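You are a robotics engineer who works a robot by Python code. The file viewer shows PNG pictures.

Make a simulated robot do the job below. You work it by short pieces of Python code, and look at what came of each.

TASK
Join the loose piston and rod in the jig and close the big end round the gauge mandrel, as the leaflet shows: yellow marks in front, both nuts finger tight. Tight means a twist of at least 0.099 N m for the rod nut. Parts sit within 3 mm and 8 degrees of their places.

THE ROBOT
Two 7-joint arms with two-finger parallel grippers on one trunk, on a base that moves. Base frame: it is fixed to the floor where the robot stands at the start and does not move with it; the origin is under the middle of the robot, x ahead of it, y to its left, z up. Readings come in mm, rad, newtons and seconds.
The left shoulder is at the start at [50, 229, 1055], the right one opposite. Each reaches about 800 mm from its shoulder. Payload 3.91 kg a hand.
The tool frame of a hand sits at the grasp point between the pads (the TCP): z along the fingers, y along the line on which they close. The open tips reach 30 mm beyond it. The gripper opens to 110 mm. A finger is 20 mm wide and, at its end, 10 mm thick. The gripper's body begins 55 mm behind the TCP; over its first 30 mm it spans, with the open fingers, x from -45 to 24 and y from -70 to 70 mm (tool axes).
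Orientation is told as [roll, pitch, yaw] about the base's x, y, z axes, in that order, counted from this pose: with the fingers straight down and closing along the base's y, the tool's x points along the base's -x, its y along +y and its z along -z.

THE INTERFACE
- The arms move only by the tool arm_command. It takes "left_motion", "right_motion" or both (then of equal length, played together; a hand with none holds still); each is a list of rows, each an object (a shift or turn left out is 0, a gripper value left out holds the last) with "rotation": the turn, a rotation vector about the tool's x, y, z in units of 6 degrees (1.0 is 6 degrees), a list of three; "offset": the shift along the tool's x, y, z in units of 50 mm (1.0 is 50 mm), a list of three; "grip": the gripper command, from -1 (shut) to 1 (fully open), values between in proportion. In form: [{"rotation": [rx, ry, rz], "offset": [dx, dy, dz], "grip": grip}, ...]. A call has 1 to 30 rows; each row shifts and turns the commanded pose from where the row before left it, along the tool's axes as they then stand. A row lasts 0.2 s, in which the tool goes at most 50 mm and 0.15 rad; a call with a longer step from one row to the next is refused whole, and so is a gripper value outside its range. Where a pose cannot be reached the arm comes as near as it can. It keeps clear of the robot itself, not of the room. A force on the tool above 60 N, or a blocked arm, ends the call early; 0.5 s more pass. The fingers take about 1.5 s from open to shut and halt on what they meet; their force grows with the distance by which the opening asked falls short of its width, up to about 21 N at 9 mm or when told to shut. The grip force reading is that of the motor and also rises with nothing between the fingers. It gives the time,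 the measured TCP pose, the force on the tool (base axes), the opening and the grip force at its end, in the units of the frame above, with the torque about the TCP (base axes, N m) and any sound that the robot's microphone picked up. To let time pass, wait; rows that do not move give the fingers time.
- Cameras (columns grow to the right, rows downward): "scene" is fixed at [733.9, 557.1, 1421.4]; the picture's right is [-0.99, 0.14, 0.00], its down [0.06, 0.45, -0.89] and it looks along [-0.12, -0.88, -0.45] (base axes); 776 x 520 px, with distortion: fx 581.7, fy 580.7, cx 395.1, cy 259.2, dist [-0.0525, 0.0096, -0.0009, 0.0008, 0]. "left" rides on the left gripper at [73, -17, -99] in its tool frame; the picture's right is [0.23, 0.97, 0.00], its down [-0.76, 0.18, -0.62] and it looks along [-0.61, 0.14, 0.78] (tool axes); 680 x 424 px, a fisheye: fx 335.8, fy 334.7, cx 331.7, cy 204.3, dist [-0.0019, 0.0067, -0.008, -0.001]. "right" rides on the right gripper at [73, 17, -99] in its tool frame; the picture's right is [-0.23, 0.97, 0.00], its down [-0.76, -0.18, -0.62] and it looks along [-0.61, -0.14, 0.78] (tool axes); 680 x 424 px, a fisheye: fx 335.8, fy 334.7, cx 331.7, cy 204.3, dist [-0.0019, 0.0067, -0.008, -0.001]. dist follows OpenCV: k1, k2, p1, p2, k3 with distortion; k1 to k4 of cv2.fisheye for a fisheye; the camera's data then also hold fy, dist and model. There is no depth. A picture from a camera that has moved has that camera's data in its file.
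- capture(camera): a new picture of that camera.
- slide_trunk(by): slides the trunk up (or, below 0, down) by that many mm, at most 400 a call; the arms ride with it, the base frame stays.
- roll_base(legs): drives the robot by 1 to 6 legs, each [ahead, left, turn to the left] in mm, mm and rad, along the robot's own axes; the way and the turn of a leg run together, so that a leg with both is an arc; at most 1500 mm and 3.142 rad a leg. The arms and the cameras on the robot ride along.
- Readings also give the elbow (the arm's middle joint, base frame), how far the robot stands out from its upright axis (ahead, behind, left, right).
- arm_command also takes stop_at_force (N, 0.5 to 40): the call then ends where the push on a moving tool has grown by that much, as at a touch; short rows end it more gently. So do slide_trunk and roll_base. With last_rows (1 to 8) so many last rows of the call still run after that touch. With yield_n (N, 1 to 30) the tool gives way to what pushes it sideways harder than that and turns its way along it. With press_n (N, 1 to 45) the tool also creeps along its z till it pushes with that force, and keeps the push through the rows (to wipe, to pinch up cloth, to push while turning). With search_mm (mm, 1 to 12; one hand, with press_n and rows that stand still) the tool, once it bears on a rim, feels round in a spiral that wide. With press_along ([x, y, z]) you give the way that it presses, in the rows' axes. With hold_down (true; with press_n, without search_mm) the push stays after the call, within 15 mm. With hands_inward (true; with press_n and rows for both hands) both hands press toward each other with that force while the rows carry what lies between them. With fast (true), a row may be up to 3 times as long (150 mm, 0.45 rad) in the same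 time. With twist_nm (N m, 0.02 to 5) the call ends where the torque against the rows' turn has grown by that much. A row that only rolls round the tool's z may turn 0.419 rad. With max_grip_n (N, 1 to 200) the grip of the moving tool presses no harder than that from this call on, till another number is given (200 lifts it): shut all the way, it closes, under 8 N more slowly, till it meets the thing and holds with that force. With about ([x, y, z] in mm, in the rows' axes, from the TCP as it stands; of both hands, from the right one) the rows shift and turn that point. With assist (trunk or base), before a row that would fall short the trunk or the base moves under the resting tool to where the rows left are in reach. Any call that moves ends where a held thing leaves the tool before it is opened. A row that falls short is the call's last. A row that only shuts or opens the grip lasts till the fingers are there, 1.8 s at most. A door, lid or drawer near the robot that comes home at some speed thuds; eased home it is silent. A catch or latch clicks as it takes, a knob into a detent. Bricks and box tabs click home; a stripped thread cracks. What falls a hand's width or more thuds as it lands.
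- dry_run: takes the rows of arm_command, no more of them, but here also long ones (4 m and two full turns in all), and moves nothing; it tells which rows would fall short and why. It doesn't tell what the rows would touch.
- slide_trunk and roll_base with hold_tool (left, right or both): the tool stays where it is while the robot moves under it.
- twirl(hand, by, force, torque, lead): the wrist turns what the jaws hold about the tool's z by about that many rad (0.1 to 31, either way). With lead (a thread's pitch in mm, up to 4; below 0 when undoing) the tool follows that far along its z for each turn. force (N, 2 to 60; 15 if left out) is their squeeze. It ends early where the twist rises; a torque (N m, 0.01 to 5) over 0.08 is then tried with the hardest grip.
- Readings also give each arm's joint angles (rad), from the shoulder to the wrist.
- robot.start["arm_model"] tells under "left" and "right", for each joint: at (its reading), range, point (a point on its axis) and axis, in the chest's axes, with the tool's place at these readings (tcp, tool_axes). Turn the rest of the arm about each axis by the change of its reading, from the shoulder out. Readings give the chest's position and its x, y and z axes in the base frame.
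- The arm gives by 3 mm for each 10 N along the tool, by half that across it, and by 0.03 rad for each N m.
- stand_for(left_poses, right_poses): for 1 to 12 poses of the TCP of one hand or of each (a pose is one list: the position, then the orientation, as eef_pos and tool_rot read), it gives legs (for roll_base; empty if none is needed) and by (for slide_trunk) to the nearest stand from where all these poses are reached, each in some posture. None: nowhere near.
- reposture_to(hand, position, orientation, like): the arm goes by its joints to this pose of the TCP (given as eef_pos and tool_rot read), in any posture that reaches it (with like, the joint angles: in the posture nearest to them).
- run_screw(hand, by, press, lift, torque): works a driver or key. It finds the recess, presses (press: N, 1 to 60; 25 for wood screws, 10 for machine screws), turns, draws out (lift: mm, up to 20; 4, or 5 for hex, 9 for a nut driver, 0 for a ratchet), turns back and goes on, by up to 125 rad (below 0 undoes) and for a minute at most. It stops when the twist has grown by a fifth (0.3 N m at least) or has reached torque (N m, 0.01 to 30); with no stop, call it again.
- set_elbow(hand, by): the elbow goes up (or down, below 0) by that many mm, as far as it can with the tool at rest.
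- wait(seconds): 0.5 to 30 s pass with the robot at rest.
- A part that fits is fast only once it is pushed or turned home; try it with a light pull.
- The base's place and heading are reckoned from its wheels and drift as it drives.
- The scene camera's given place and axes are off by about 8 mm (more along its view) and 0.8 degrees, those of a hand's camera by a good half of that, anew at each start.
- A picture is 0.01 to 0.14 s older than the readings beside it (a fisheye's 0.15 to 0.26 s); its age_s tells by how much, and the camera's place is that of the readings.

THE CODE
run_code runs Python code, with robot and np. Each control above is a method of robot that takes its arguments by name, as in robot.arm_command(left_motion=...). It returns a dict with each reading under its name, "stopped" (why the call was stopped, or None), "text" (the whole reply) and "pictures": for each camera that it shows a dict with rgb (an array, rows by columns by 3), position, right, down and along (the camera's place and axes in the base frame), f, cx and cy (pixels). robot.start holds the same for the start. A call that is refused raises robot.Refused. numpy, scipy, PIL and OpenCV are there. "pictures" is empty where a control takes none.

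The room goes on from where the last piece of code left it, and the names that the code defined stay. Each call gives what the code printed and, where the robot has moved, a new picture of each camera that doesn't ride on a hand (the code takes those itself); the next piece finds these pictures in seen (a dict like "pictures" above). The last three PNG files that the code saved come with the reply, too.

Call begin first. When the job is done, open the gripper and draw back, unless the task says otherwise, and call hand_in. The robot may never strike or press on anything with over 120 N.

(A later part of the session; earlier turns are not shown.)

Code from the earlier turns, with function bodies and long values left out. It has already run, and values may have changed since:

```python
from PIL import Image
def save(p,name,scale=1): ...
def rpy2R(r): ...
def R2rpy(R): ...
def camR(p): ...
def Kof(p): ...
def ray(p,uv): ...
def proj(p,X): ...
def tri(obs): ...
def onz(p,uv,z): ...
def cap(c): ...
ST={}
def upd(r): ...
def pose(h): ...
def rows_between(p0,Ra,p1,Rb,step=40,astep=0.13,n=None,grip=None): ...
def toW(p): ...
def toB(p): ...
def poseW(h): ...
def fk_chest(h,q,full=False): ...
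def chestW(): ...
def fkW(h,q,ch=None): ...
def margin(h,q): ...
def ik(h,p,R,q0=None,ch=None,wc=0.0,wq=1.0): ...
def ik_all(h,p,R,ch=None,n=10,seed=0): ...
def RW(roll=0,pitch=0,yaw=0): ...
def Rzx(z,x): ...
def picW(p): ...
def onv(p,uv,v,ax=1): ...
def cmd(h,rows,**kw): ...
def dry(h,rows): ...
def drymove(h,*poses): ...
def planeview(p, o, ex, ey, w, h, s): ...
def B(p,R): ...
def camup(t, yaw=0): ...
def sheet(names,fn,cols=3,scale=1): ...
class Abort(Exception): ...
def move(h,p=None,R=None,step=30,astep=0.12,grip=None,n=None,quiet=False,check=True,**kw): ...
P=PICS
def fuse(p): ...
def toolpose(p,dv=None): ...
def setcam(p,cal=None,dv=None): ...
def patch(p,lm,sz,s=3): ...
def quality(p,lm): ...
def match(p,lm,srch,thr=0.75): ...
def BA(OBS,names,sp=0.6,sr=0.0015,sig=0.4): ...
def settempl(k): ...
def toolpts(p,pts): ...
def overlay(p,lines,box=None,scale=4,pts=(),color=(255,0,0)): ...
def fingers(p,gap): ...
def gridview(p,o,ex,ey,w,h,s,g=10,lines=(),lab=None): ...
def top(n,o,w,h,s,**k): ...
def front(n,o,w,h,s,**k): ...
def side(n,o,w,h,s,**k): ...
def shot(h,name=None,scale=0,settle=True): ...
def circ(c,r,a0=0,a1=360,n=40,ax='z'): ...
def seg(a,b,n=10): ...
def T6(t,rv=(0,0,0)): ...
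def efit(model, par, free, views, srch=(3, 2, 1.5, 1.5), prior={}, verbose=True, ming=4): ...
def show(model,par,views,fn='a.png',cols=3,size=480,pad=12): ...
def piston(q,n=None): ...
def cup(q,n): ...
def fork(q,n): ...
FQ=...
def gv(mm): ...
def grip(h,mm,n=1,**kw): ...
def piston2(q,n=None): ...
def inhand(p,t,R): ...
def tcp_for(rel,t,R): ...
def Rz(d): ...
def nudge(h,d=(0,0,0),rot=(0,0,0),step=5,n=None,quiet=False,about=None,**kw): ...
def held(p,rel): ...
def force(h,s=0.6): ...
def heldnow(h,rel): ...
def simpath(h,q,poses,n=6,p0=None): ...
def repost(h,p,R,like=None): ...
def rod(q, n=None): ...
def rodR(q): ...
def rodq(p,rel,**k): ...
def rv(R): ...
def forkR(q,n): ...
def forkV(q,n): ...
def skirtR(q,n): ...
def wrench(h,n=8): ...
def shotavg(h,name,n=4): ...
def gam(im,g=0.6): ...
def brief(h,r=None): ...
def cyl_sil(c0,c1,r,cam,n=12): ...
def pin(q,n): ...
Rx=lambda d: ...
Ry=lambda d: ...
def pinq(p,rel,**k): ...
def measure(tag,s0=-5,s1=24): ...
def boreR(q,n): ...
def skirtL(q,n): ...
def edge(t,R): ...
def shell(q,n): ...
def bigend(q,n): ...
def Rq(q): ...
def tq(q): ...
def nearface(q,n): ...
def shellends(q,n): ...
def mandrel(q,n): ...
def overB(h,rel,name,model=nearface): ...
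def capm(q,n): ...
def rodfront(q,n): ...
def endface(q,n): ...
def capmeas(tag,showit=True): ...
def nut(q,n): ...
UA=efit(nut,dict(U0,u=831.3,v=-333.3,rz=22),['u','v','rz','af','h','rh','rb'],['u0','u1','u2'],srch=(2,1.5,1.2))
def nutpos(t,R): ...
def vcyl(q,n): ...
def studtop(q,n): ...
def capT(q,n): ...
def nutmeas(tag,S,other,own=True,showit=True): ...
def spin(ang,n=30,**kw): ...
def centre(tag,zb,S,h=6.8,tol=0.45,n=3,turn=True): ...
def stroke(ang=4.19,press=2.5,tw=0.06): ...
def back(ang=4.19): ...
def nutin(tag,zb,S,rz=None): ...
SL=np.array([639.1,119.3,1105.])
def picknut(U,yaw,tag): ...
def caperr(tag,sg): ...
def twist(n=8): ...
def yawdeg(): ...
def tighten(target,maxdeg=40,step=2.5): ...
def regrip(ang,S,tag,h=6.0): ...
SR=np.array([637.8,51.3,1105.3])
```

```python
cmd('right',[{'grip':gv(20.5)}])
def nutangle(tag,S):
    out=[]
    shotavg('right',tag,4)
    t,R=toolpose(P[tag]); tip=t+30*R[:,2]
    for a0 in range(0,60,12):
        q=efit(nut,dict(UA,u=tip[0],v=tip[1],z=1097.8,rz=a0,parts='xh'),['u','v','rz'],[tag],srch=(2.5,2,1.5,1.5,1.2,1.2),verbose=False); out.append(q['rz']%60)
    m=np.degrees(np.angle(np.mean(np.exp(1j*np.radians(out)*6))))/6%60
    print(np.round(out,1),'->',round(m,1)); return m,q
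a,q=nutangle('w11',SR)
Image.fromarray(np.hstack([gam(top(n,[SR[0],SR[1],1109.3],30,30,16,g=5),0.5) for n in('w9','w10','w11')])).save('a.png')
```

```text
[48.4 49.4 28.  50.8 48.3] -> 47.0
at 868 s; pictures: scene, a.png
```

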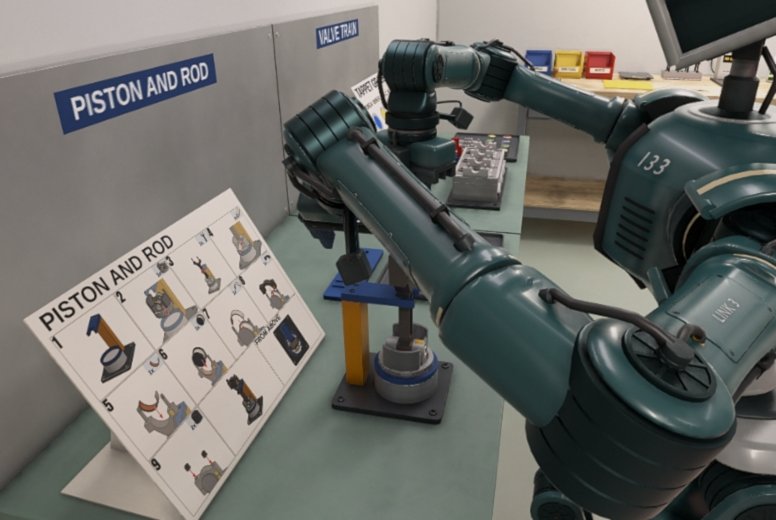

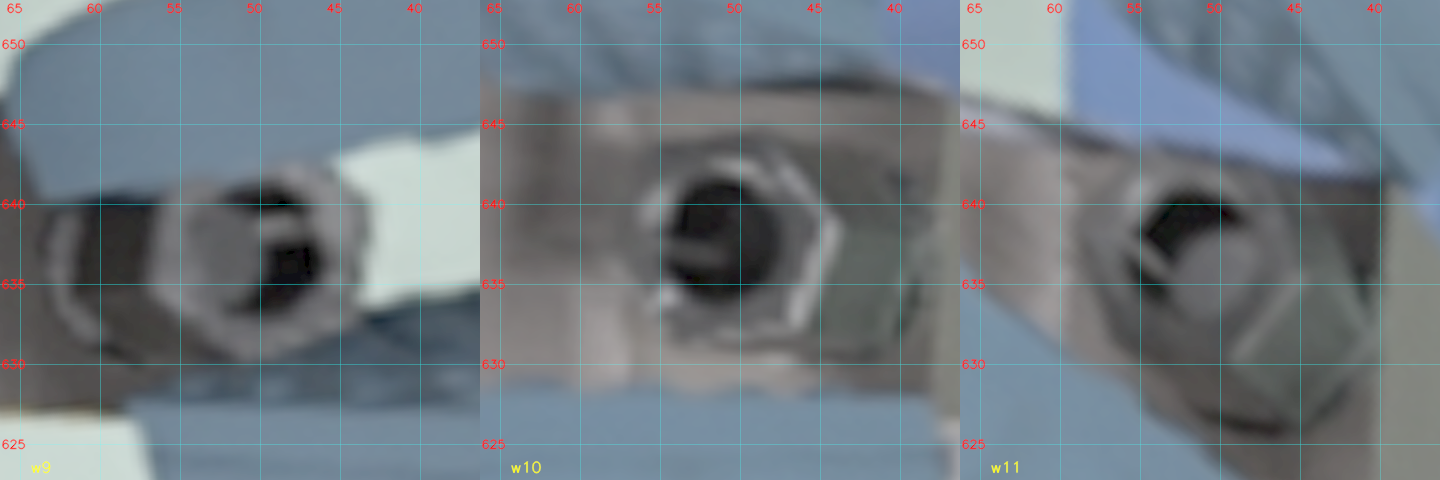

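```python
nudge('right',[0,0,40],step=6,stop_at_force=4)
move('right',[640,84,1175],RW(0,0,60),grip=gv(80)); shotavg('right','x0',3)
move('right',[625,84,1170],RW(0,0,0)); shotavg('right','x1',3)
Image.fromarray(np.hstack([gam(top(n,[639,85,1098],120,90,6,g=10),0.7) for n in('x0','x1')])).save('a.png')
Image.fromarray(gam(overlay(P['x1'],[],(200,0,480,240),4),0.7)).save('b.png')
```

```text
right p=[ 638.1   54.  1175. ] z=[ 0.009 -0.011 -1.   ] y=[-0.887  0.461 -0.013] F=[-0.5  0.1  0.1] M=[-0.   -0.02  0.  ] gap=20.6 gf=0.0 mg=0.22 el=[ 564. -229. 1297.]
right p=[ 639.5   82.2 1174.9] z=[-0.004 -0.002 -1.   ] y=[-0.865  0.502  0.002] F=[0.5 0.3 1.2] M=[-0.02 -0.02 -0.02] gap=79.9 gf=0.1 mg=0.23 el=[ 565. -203. 1298.]
right p=[ 624.7   85.1 1169.6] z=[-0.001  0.005 -1.   ] y=[0.001 1.    0.005] F=[0.6 0.6 0.2] M=[-0.01 -0.   -0.02] gap=79.9 gf=0.1 mg=0.34 el=[ 552. -206. 1324.]
at 874 s; pictures: scene, a.png, b.png
```

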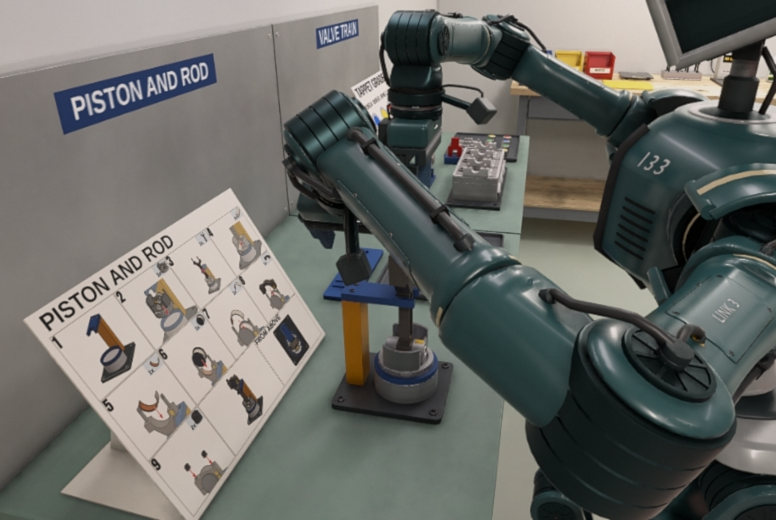

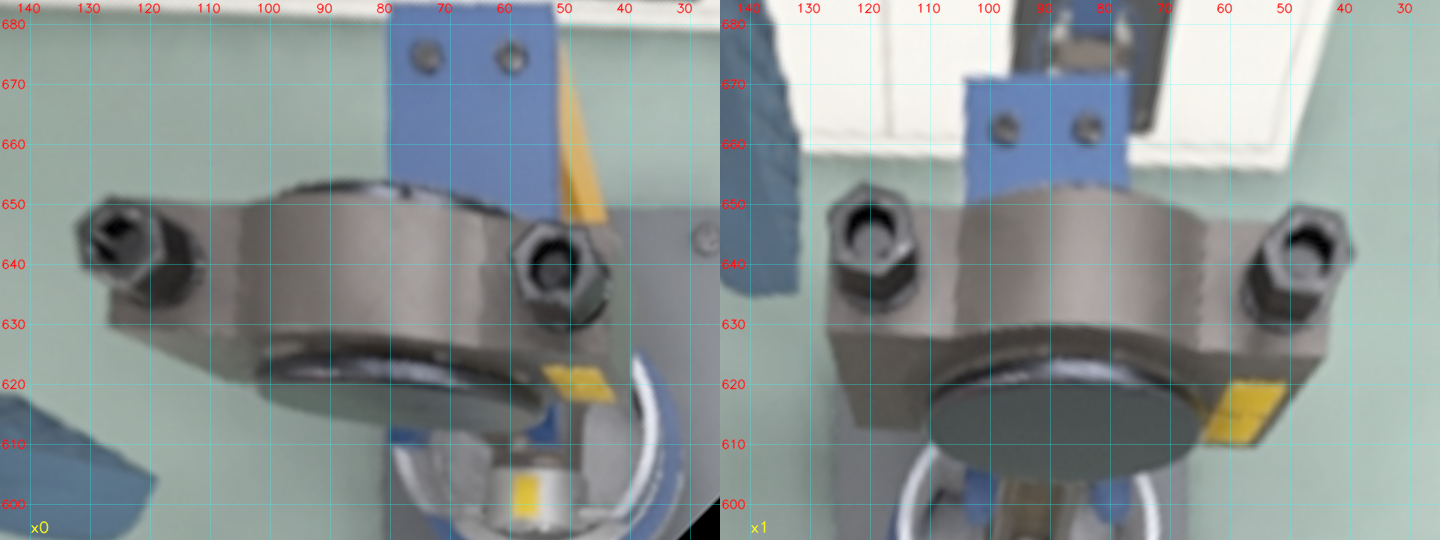

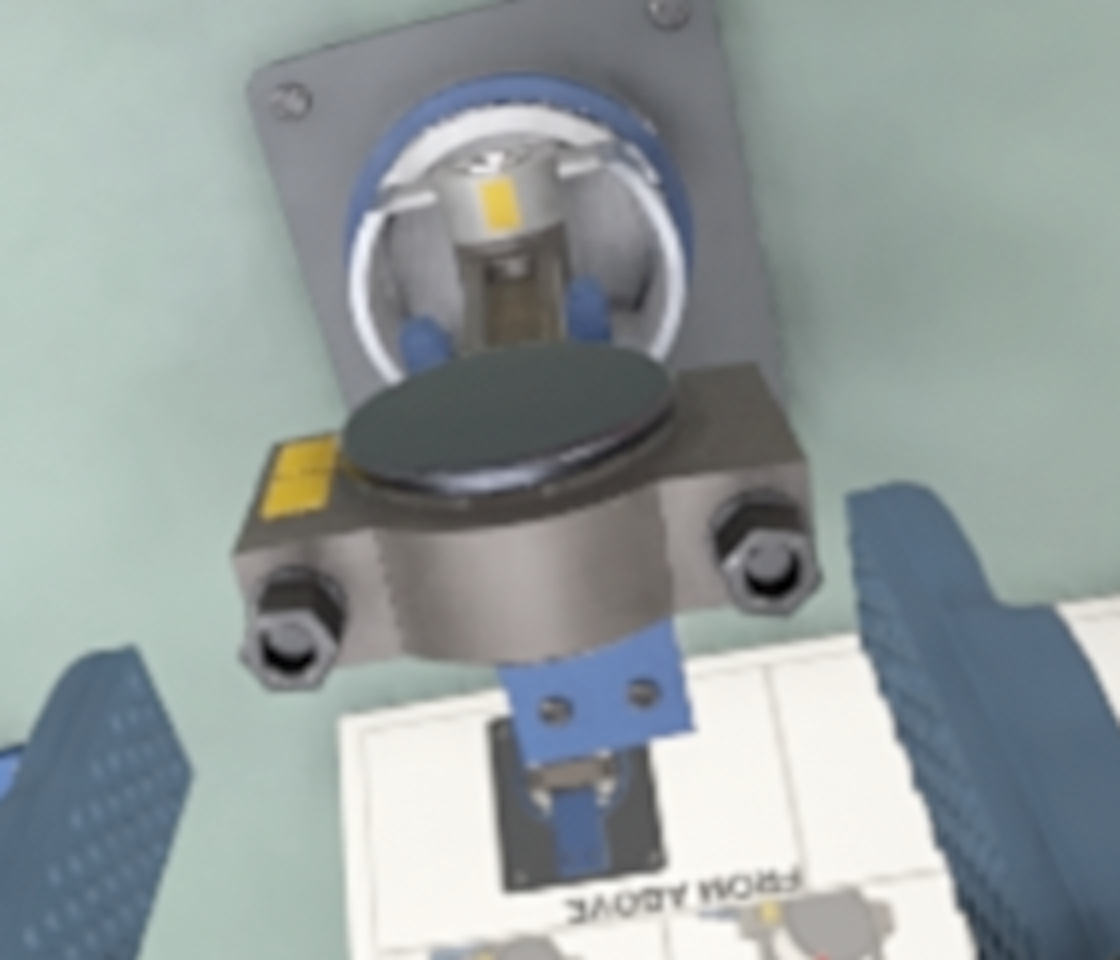

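```python
import inspect
print(poseW('right'), poseW('left'))
print(ST.keys())
```

```text
(array([ 624.458,   85.106, 1169.7  ]), array([[-1.   , -0.001, -0.001],
       [-0.001,  1.   ,  0.003],
       [ 0.001,  0.003, -1.   ]])) (array([ 644.506,  215.021, 1165.3  ]), array([[ 0.004,  1.   ,  0.004],
       [ 0.741, -0.001, -0.671],
       [-0.671,  0.005, -0.741]]))
dict_keys(['stopped', 'time_s', 'left_eef_pos', 'left_tool_rot', 'left_wrist_force', 'left_moment', 'left_finger_gap', 'left_finger_force', 'left_joint angles', 'left_elbow', 'right_eef_pos', 'right_tool_rot', 'right_wrist_force', 'right_moment', 'right_finger_gap', 'right_finger_force', 'right_joint angles', 'right_elbow', 'trunk travel left (down, up)', 'robot x, y, heading', 'stands out', 'chest position', 'chest axes', 'arm_model', "left joints allow a turn about the tool's z of", 'taken', "right joints allow a turn about the tool's z of", 'left_mean force', 'right_mean force', 'right hand out of reach, approached as far as the arm can', 'stopped in row 16 (left hand)', 'stopped in row 17 (right hand)', 'stopped in row 6 (right hand)', 'stopped in row 5 (right hand)', 'stopped in row 22 (right hand)', 'stopped in row 24 (right hand)', 'stopped in row 14 (right hand)', 'stopped in row 13 (right hand)', 'stopped in row 30 (right hand)', 'stopped in row 28 (right hand)', 'stopped in row 16 (right hand)'])
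at 874 s; pictures: none, as the robot has not moved
```

```python
from PIL import Image
a=robot.capture(camera='right'); b=robot.capture(camera='left'); c=robot.capture(camera='scene')
A=a['pictures']['right']['rgb']; B=b['pictures']['left']['rgb']
im=np.vstack([A,B]); Image.fromarray(im).resize((1360,1696)).save('a.png')
print(SL,SR)
print(ST['right_joint angles'])
```

```text
[ 639.1  119.3 1105. ] [ 637.8   51.3 1105.3]
[2.04, 0.077, -1.571, 1.429, 2.032, -1.667, 1.384]
at 874 s; pictures: a.png
```

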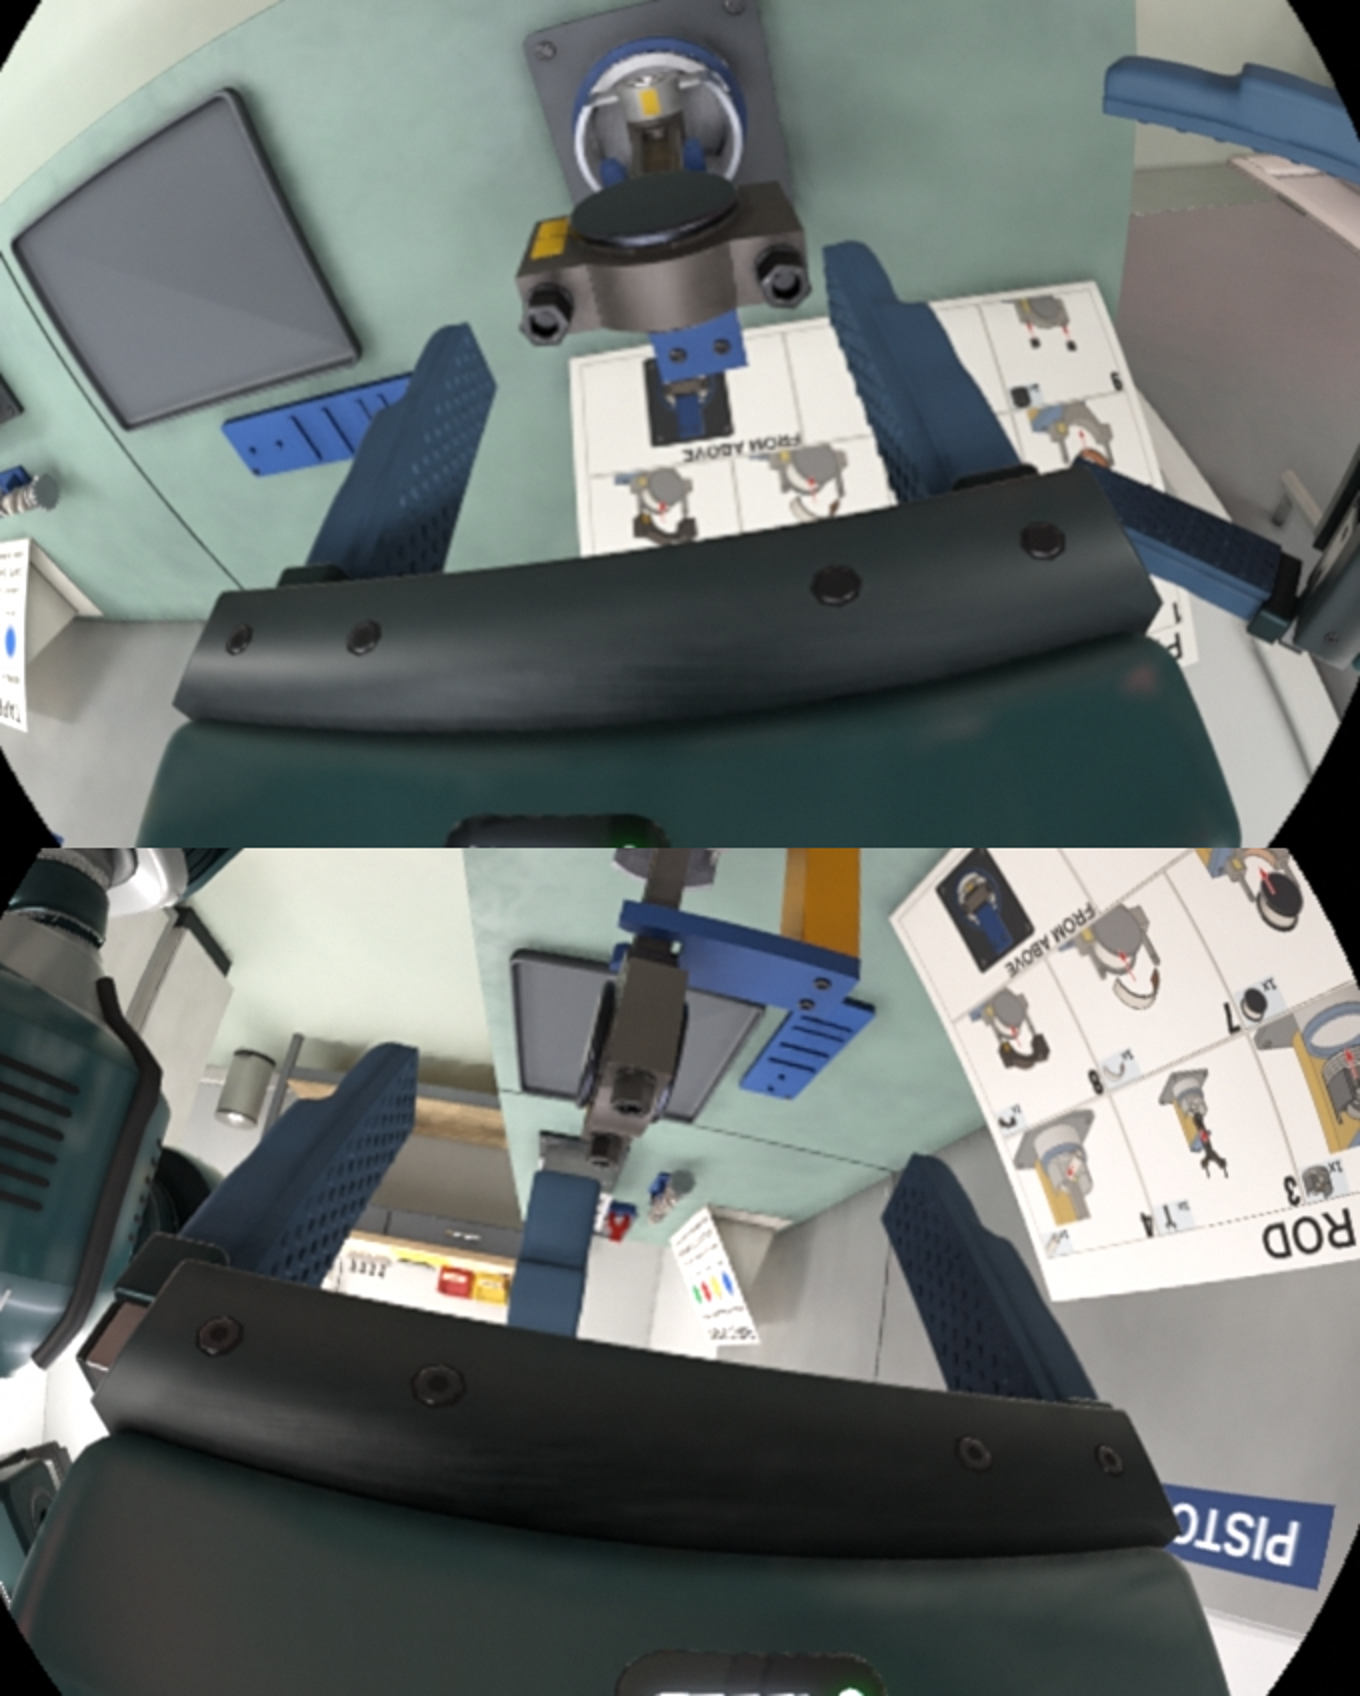

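```python
nudge('left',[0,20,0],quiet=True)
move('right',[637.3,51.4,1165],RW(0,0,70),grip=gv(20.5),quiet=True)
move('right',[637.3,51.4,1152],RW(0,0,139),grip=gv(20.5))
q,tip,da=nutin('t1',1097.8,np.array(SR),rz=49); print(tq(q),q['rz'],tip,da)
Image.fromarray(P['t1']['rgb'].astype(np.uint8)).resize((1360,848)).save('a.png')
```

```text
right p=[ 637.5   50.9 1152.6] z=[ 0.001  0.001 -1.   ] y=[-0.655 -0.755 -0.001] F=[-0.2 -0.5 -0.5] M=[-0.03  0.03  0.01] gap=20.5 gf=0.0 mg=0.22 el=[ 571. -233. 1271.]
[ 636.46    51.182 1097.8  ] 48.65538932266916 [ 636.721   50.868 1122.814] -0.42610702223896624
at 881 s; pictures: scene, a.png
```

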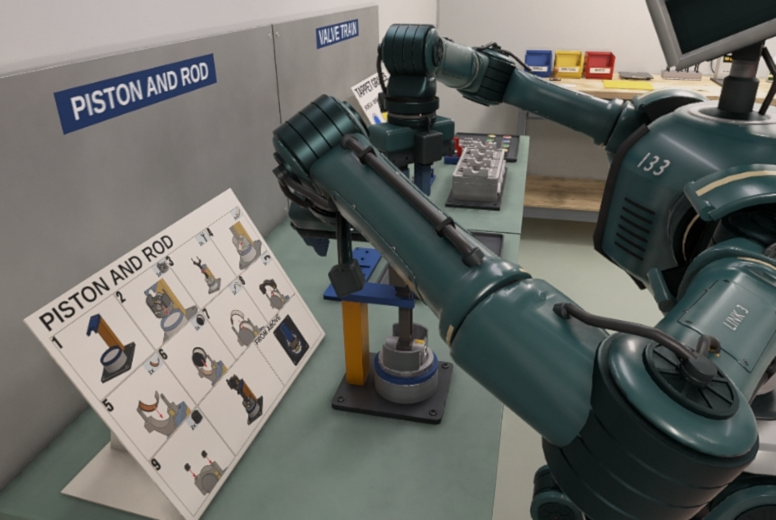

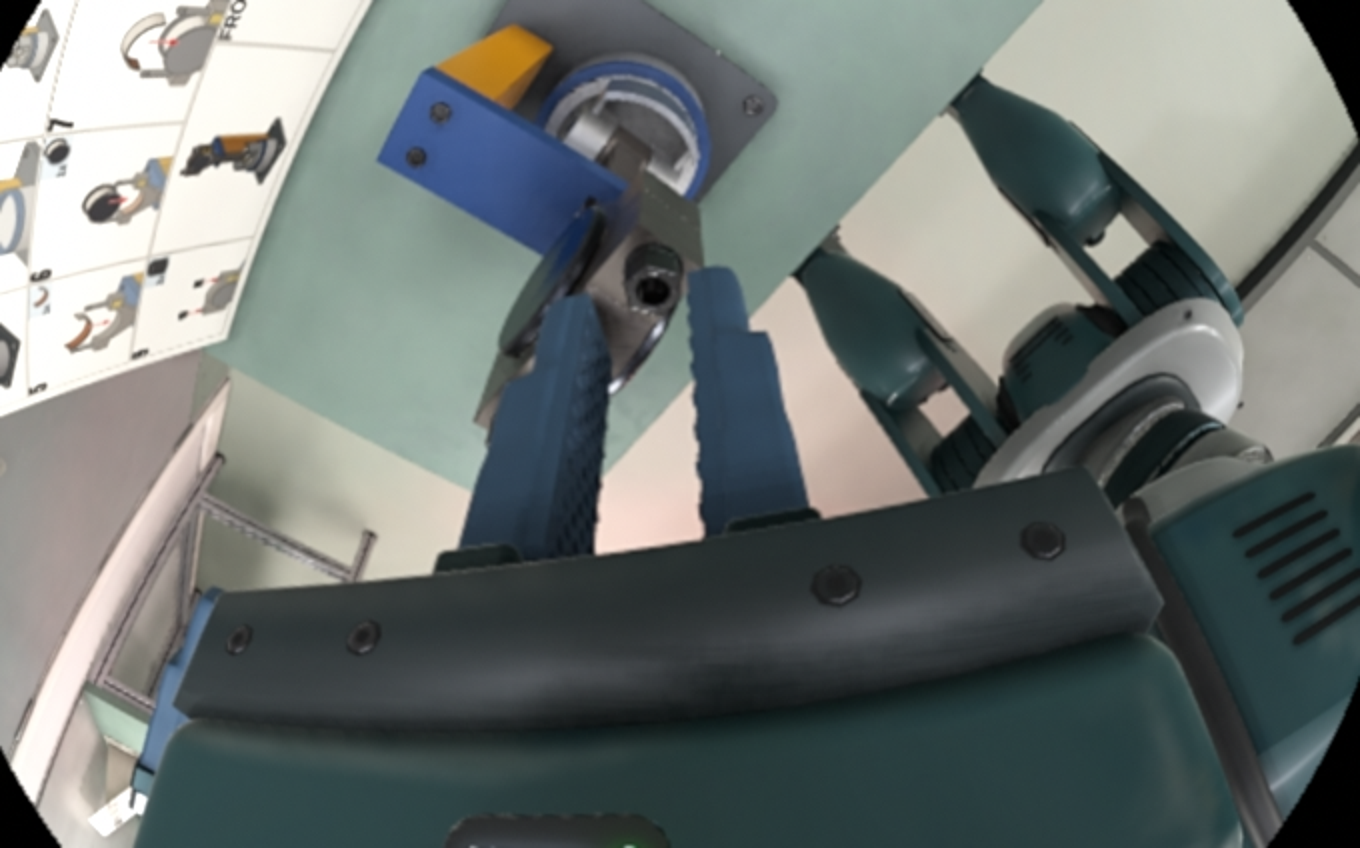

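```python
t,R=poseW('right'); tip=t+30*R[:,2]
r=nudge('right',[-0.3,0.3,1097.8+7-tip[2]],step=3,stop_at_force=3)
q=centre('t2',1097.8,np.array(SR),h=6.0,tol=0.55)
m0,_=nutangle('t3',np.array(SR))
M,F,s=twist(6); print('open',M,F,s)
grip('right',0)
M,F,s=twist(6); print('shut',M,F,s, yawdeg())
shot('right','t4'); Image.fromarray(P['t4']['rgb'].astype(np.uint8)[60:260,220:460]).resize((1200,1000),Image.LANCZOS).save('a.png')
```

```text
right p=[ 636.6   52.2 1134.1] z=[ 0.001 -0.001 -1.   ] y=[-0.655 -0.755  0.   ] F=[ 0.5 -0.2  0. ] M=[ 0.01  0.03 -0.03] gap=20.5 gf=0.0 mg=0.24 el=[ 574. -238. 1259.]
  nut [ 635.5   51.7 1097.8] e [-0.14 -0.22  0.1 ] da 2.5
[53.1  0.  30.2 52.1 52.6] -> 52.6
open [-0.011  0.001  0.007] [ 0.089 -0.078  0.065] 0.007698003589195011
right p=[ 636.4   52.2 1134.3] z=[-0.     0.001 -1.   ] y=[-0.655 -0.755 -0.001] F=[ 0.4 -0.   0.2] M=[0.01 0.01 0.01] gap=12.3 gf=21.1 mg=0.24 el=[ 574. -238. 1259.]
shut [-0.032  0.009 -0.01 ] [ 0.071 -0.292  0.322] 0.007817359599705717 -131.0004389012623
at 891 s; pictures: scene, a.png
```

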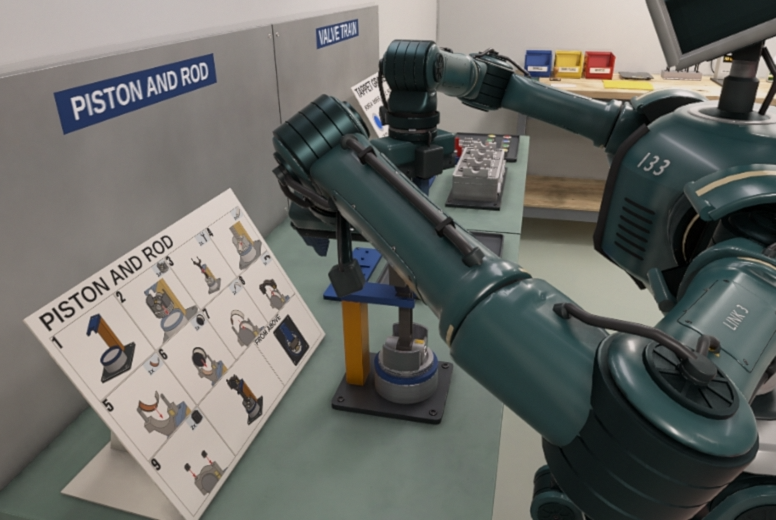

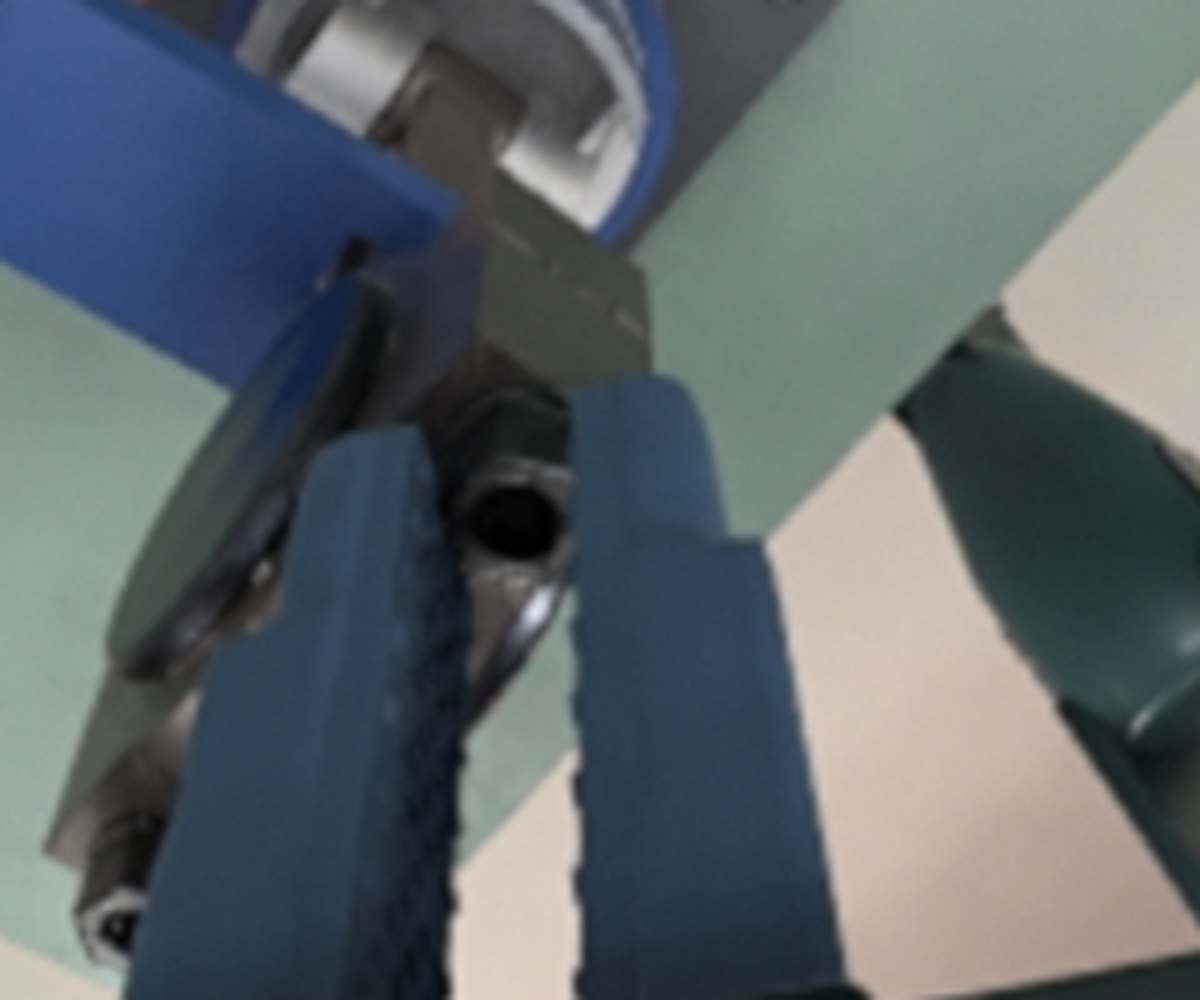

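```python
r=upd(robot.twirl(hand='right',by=1.0,force=30,torque=0.14,lead=1.25))
print(r['text']); brief('right',r); print(yawdeg())
shot('right','t5'); Image.fromarray(P['t5']['rgb'].astype(np.uint8)[60:260,220:460]).resize((1200,1000),Image.LANCZOS).save('a.png')
```

```text
time_s: 899.8
left_eef_pos: [685.6, -10.5, 1166.6]
left_tool_rot: [0.007, -0.736, -1.941]
left_wrist_force: [0.2, 0.1, -0.1]
left_mean force: [-0.24, -0.04, 0.28]
left_moment: [0.01, -0.01, 0.0]
left_finger_gap: 109.4
left_finger_force: 0.1
left_joint angles: [1.751, 1.141, -1.389, 1.812, 2.281, -1.389, -0.84]
left_elbow: [572.2, 347.9, 1208.9]
right_eef_pos: [613.1, -178.4, 1134.3]
right_tool_rot: [0.001, -0.001, 2.014]
right_wrist_force: [-0.5, 0.2, -0.8]
right_mean force: [0.01, 0.02, -0.01]
right_moment: [0.03, 0.01, 0.01]
right_finger_gap: 20.2
right_finger_force: 0.1
right_joint angles: [1.822, 0.173, -1.415, 1.543, 1.819, -1.773, -0.956]
right_elbow: [454.5, -424.8, 1262.1]
trunk travel left (down, up): [-400.0, 103.0]
robot x, y, heading: [216.5, -55.4, -0.356]
stands out: [493.0, 295.0, 568.0, 321.0]
chest position: [217.2, -56.6, 1179.5]
chest axes: [[0.9369, -0.3496, 0.0], [0.3496, 0.9369, 0.0], [0.0, 0.0, 1.0]]
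fingers rolled: 0.035
strokes: 2
stopped: the twist at the wrist rose to the torque asked for
right p=[ 636.4   52.2 1134.3] z=[-0.001 -0.    -1.   ] y=[-0.691 -0.723  0.001] F=[-0.5  0.  -0.8] M=[0.02 0.02 0.01] gap=20.2 gf=0.1 mg=0.23 el=[ 576. -235. 1262.] STOPPED: the twist at the wrist rose to the torque asked for {'fingers rolled': 0.035, 'strokes': 2}
-133.6932832425881
at 900 s; pictures: scene, a.png
```

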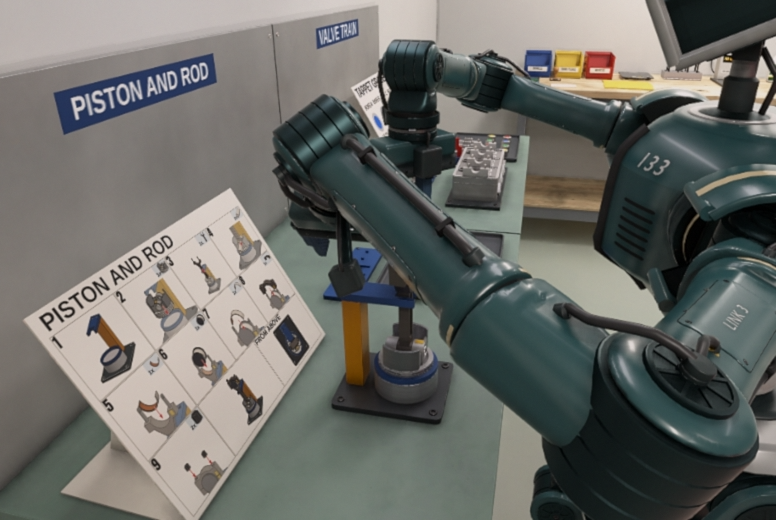

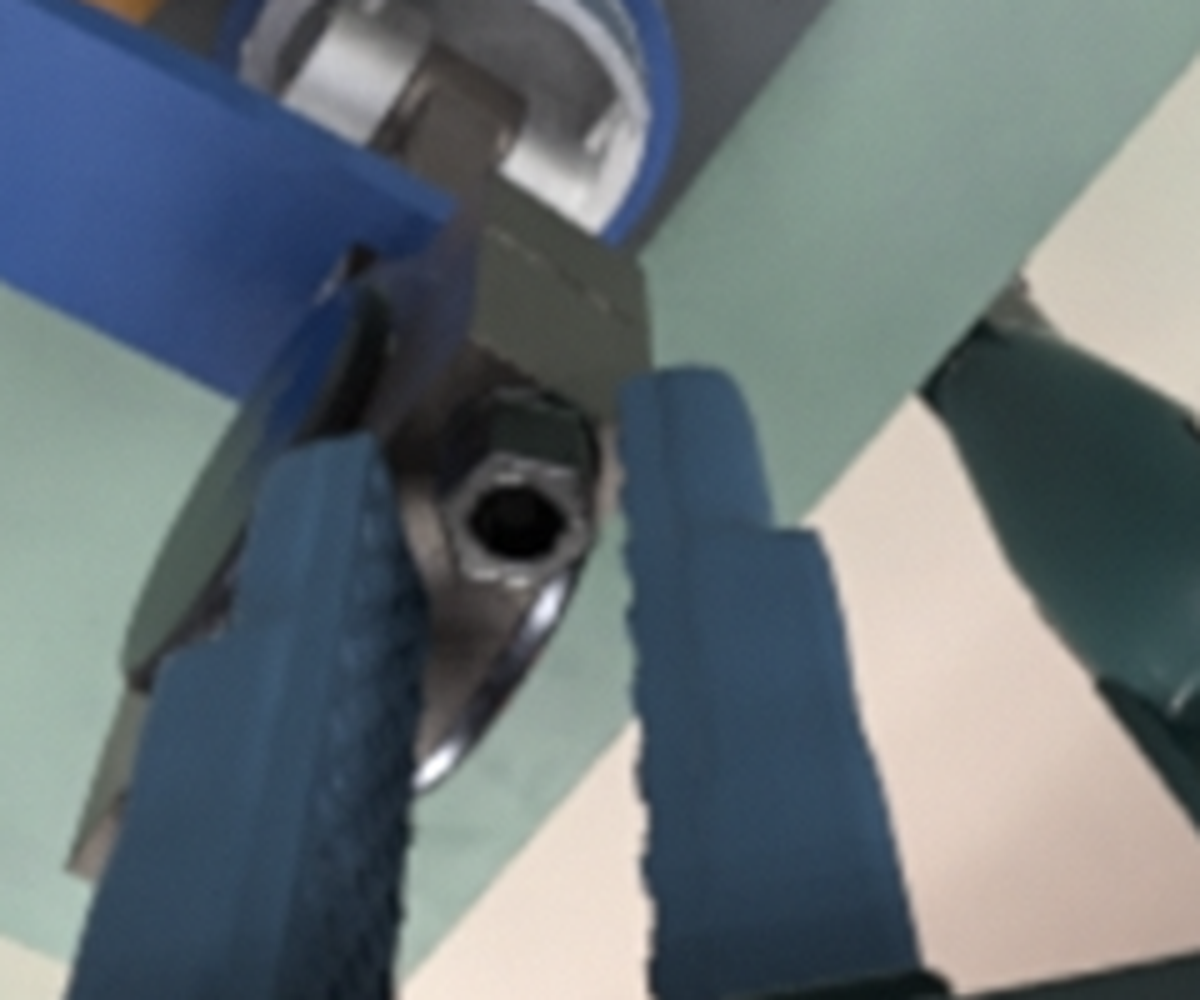

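```python
m1,_=nutangle('t6',np.array(SR))
r=upd(robot.twirl(hand='right',by=1.0,force=30,torque=0.18,lead=1.25))
brief('right',r); print(yawdeg(), r['time_s'])
m2,_=nutangle('t7',np.array(SR))
Image.fromarray(P['t7']['rgb'].astype(np.uint8)[60:260,220:460]).resize((1200,1000),Image.LANCZOS).save('a.png')
```

```text
[51.8  6.2 22.7 52.  52. ] -> 55.9
right p=[ 636.8   52.2 1134.1] z=[ 0.003  0.001 -1.   ] y=[-0.982  0.188 -0.003] F=[-0.5 -0.5 -0.4] M=[-0.02 -0.02 -0.01] gap=21.3 gf=0.0 mg=0.07 el=[ 584. -223. 1220.] {'fingers rolled': 0.995, 'strokes': 1}
169.18242351160055 907.0
[15.6 23.9 38.7 41.2 44.5] -> 35.0
at 908 s; pictures: scene, a.png
```

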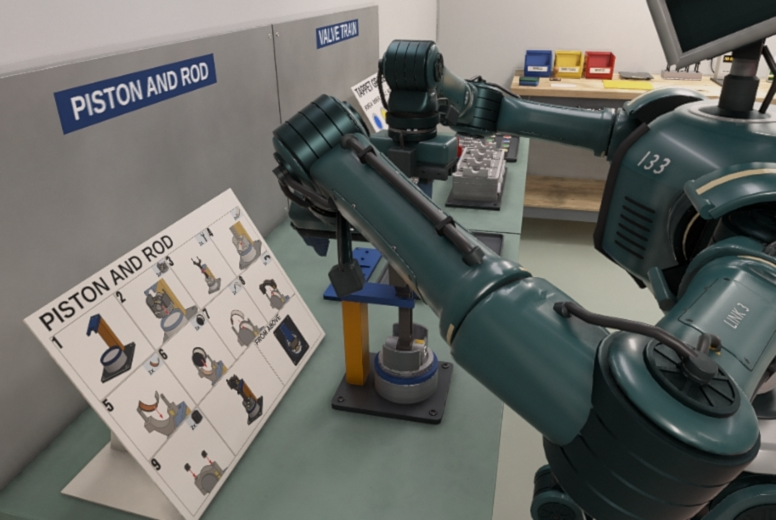

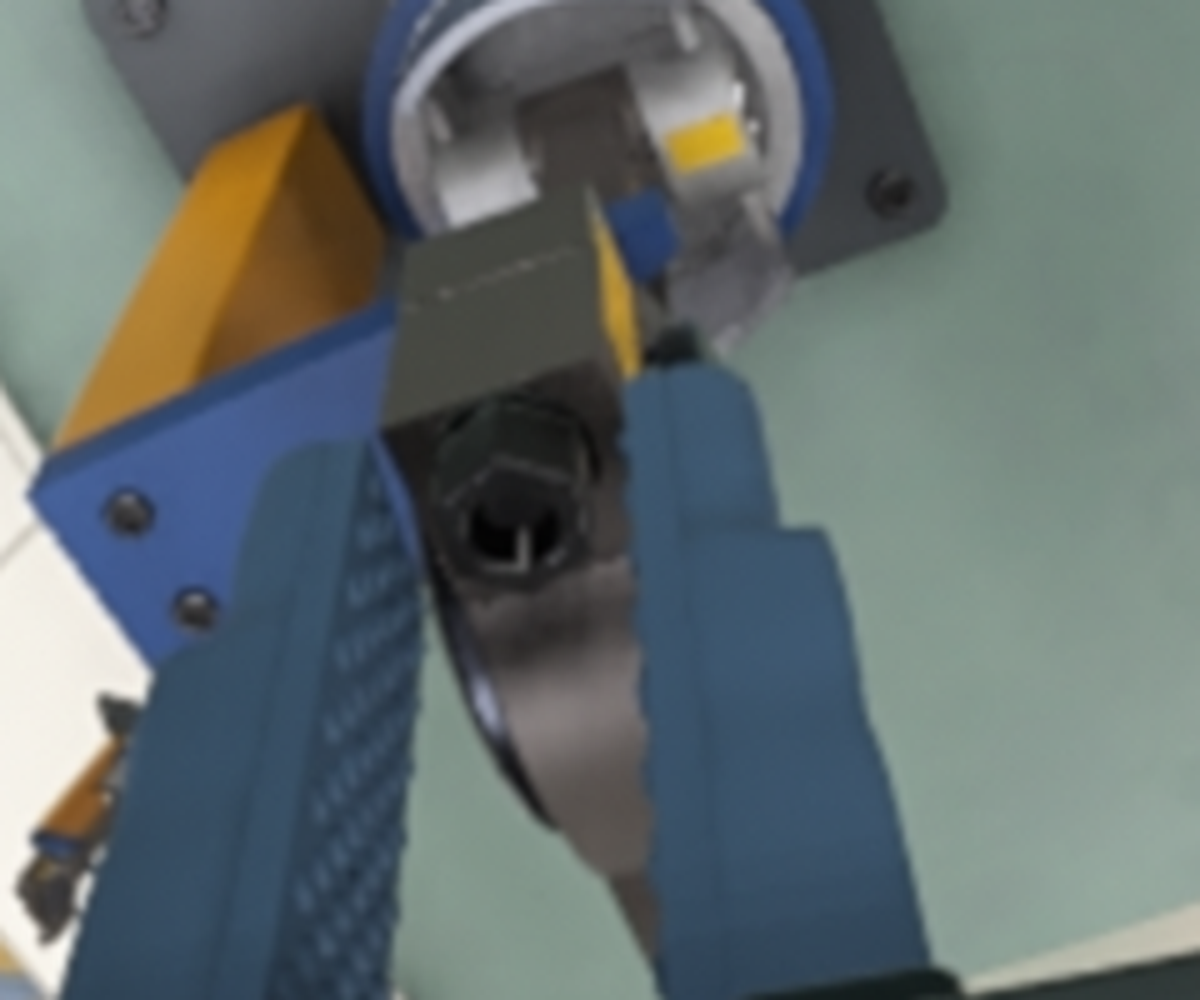

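```python
nudge('right',[0,0,2.0],quiet=True)
r=spin(-np.radians(20),n=10,twist_nm=0.02); print(yawdeg())
r=spin(-np.radians(20),n=4,twist_nm=0.03); print(yawdeg())
d=(229-yawdeg()%360); print('rest',d)
r=spin(-np.radians(d),n=max(2,int(abs(d)/8)+1)); print(yawdeg())
nudge('right',[0,0,-1.8],quiet=True)
m3,_=nutangle('t8',np.array(SR))
Image.fromarray(P['t8']['rgb'].astype(np.uint8)[60:260,220:460]).resize((1200,1000),Image.LANCZOS).save('a.png')
```

```text
right p=[ 636.6   52.3 1137.2] z=[ 0.    -0.002 -1.   ] y=[-0.988 -0.157 -0.   ] F=[-0.6 -1.4  0.5] M=[ 0.04 -0.02  0.  ] gap=21.3 gf=0.1 mg=0.22 el=[ 574. -235. 1260.]
-170.99289300139375
right p=[ 636.9   52.3 1137.4] z=[ 0.005 -0.001 -1.   ] y=[-0.873 -0.488 -0.004] F=[ 0.1 -0.3 -0.2] M=[ 0.02 -0.02  0.01] gap=21.3 gf=0.2 mg=0.23 el=[ 574. -235. 1261.]
-150.76679528128594
rest 19.766795281285937
right p=[ 635.6   51.7 1136.7] z=[ 0.001 -0.001 -1.   ] y=[-0.656 -0.755 -0.   ] F=[ 0.2 -1.  -0.3] M=[-0.03 -0.    0.02] gap=21.3 gf=0.0 mg=0.22 el=[ 573. -233. 1255.]
-131.0004389012623
[49.9 54.1 27.  49.8 49.9] -> 49.2
at 913 s; pictures: scene, a.png
```

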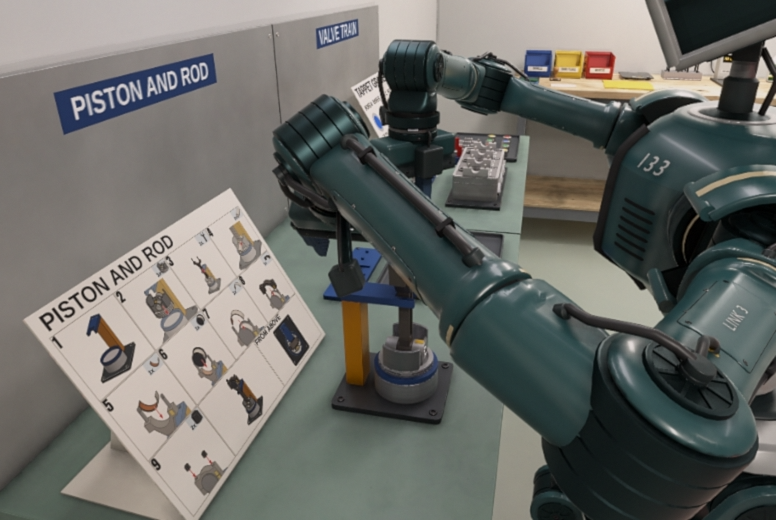

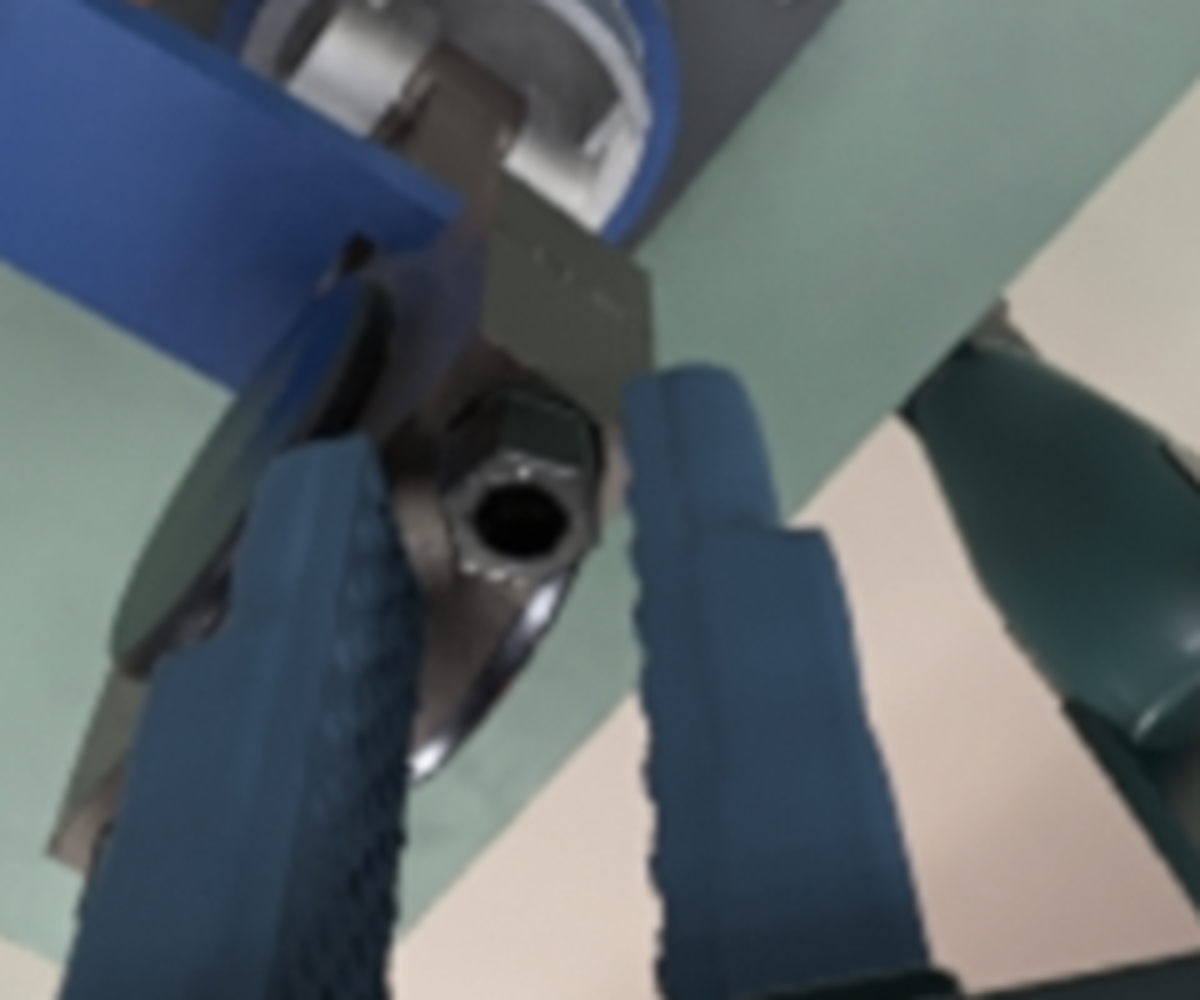

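```python
q=centre('t9',1097.8,np.array(SR),h=5.8,tol=0.55,turn=False)
grip('right',0)
M,F,s=twist(8); print('shut',M,F,s,yawdeg())
r=spin(np.radians(14),n=10,twist_nm=0.14); print(yawdeg(),r['stopped'])
for i in range(3):
    M,F,s=twist(3); print('rest',M,F,ST['right_finger_gap'])
```

```text
nut [ 635.8   51.9 1097.8] e [-0.33 -0.28 -0.44] da 1.4
right p=[ 636.    51.8 1134.8] z=[ 0.001 -0.001 -1.   ] y=[-0.66  -0.751  0.   ] F=[0.2 0.3 0. ] M=[-0.01  0.02  0.01] gap=12.6 gf=20.8 mg=0.22 el=[ 571. -233. 1256.]
shut [-0.056  0.004 -0.014] [ 0.053 -0.124  0.115] 0.004980430453284133 -131.28691779882772
right p=[ 635.8   51.9 1134.8] z=[ 0.002 -0.003 -1.   ] y=[-0.684 -0.73   0.001] F=[ 0.3 -0.4  0.6] M=[0.01 0.04 0.  ] gap=12.5 gf=20.8 mg=0.22 el=[ 574. -234. 1256.] STOPPED: stopped in row 3 (right hand): the torque grew by the amount asked; the com
-133.12055463038433 stopped in row 3 (right hand): the torque grew by the amount asked; the commanded pose is now the measured one
rest [0.009 0.004 0.003] [-0.074  0.036 -0.323] 12.5
rest [-0.015  0.001  0.   ] [ 0.044  0.202 -0.133] 12.5
rest [0.012 0.015 0.017] [ 0.009  0.078 -0.02 ] 12.5
at 924 s; pictures: scene
```

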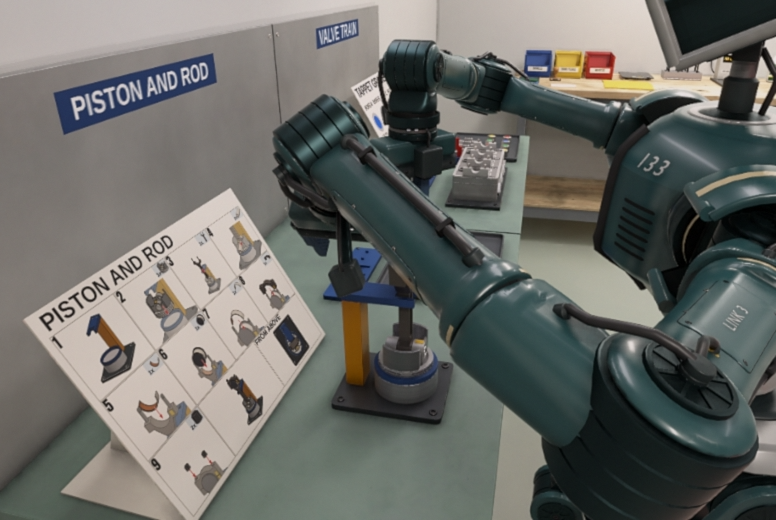

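```python
for tw in (0.14,0.16):
    M,F,s=twist(6); y0=yawdeg(); print('base',M,F,round(s,3),ST['right_finger_gap'])
    r=spin(np.radians(12),n=10,twist_nm=tw); print(tw,'turned',round(y0-yawdeg(),2),r['stopped'])
    if not r['stopped']: break
M,F,s=twist(6); print('rest',M,F,ST['right_finger_gap'])
```

```text
base [0.001 0.011 0.027] [-0.103  0.059  0.115] 0.006 12.5
right p=[ 635.7   51.8 1134.8] z=[-0.001 -0.005 -1.   ] y=[-0.694 -0.72   0.004] F=[-0.5 -0.9  0.2] M=[0.02 0.02 0.05] gap=12.5 gf=21.1 mg=0.22 el=[ 577. -235. 1256.] STOPPED: stopped in row 3 (right hand): the torque grew by the amount asked; the com
0.14 turned 0.86 stopped in row 3 (right hand): the torque grew by the amount asked; the commanded pose is now the measured one
base [0.006 0.008 0.04 ] [ 0.083 -0.02   0.17 ] 0.011 12.5
right p=[ 635.6   51.8 1134.8] z=[-0.001 -0.004 -1.   ] y=[-0.708 -0.706  0.003] F=[-0.4 -0.1  0.3] M=[0.   0.   0.06] gap=12.6 gf=20.8 mg=0.24 el=[ 574. -235. 1264.] STOPPED: stopped in row 3 (right hand): the torque grew by the amount asked; the com
0.16 turned 0.97 stopped in row 3 (right hand): the torque grew by the amount asked; the commanded pose is now the measured one
rest [-0.008  0.017  0.048] [-0.072  0.124  0.195] 12.5
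at 935 s; pictures: scene
```

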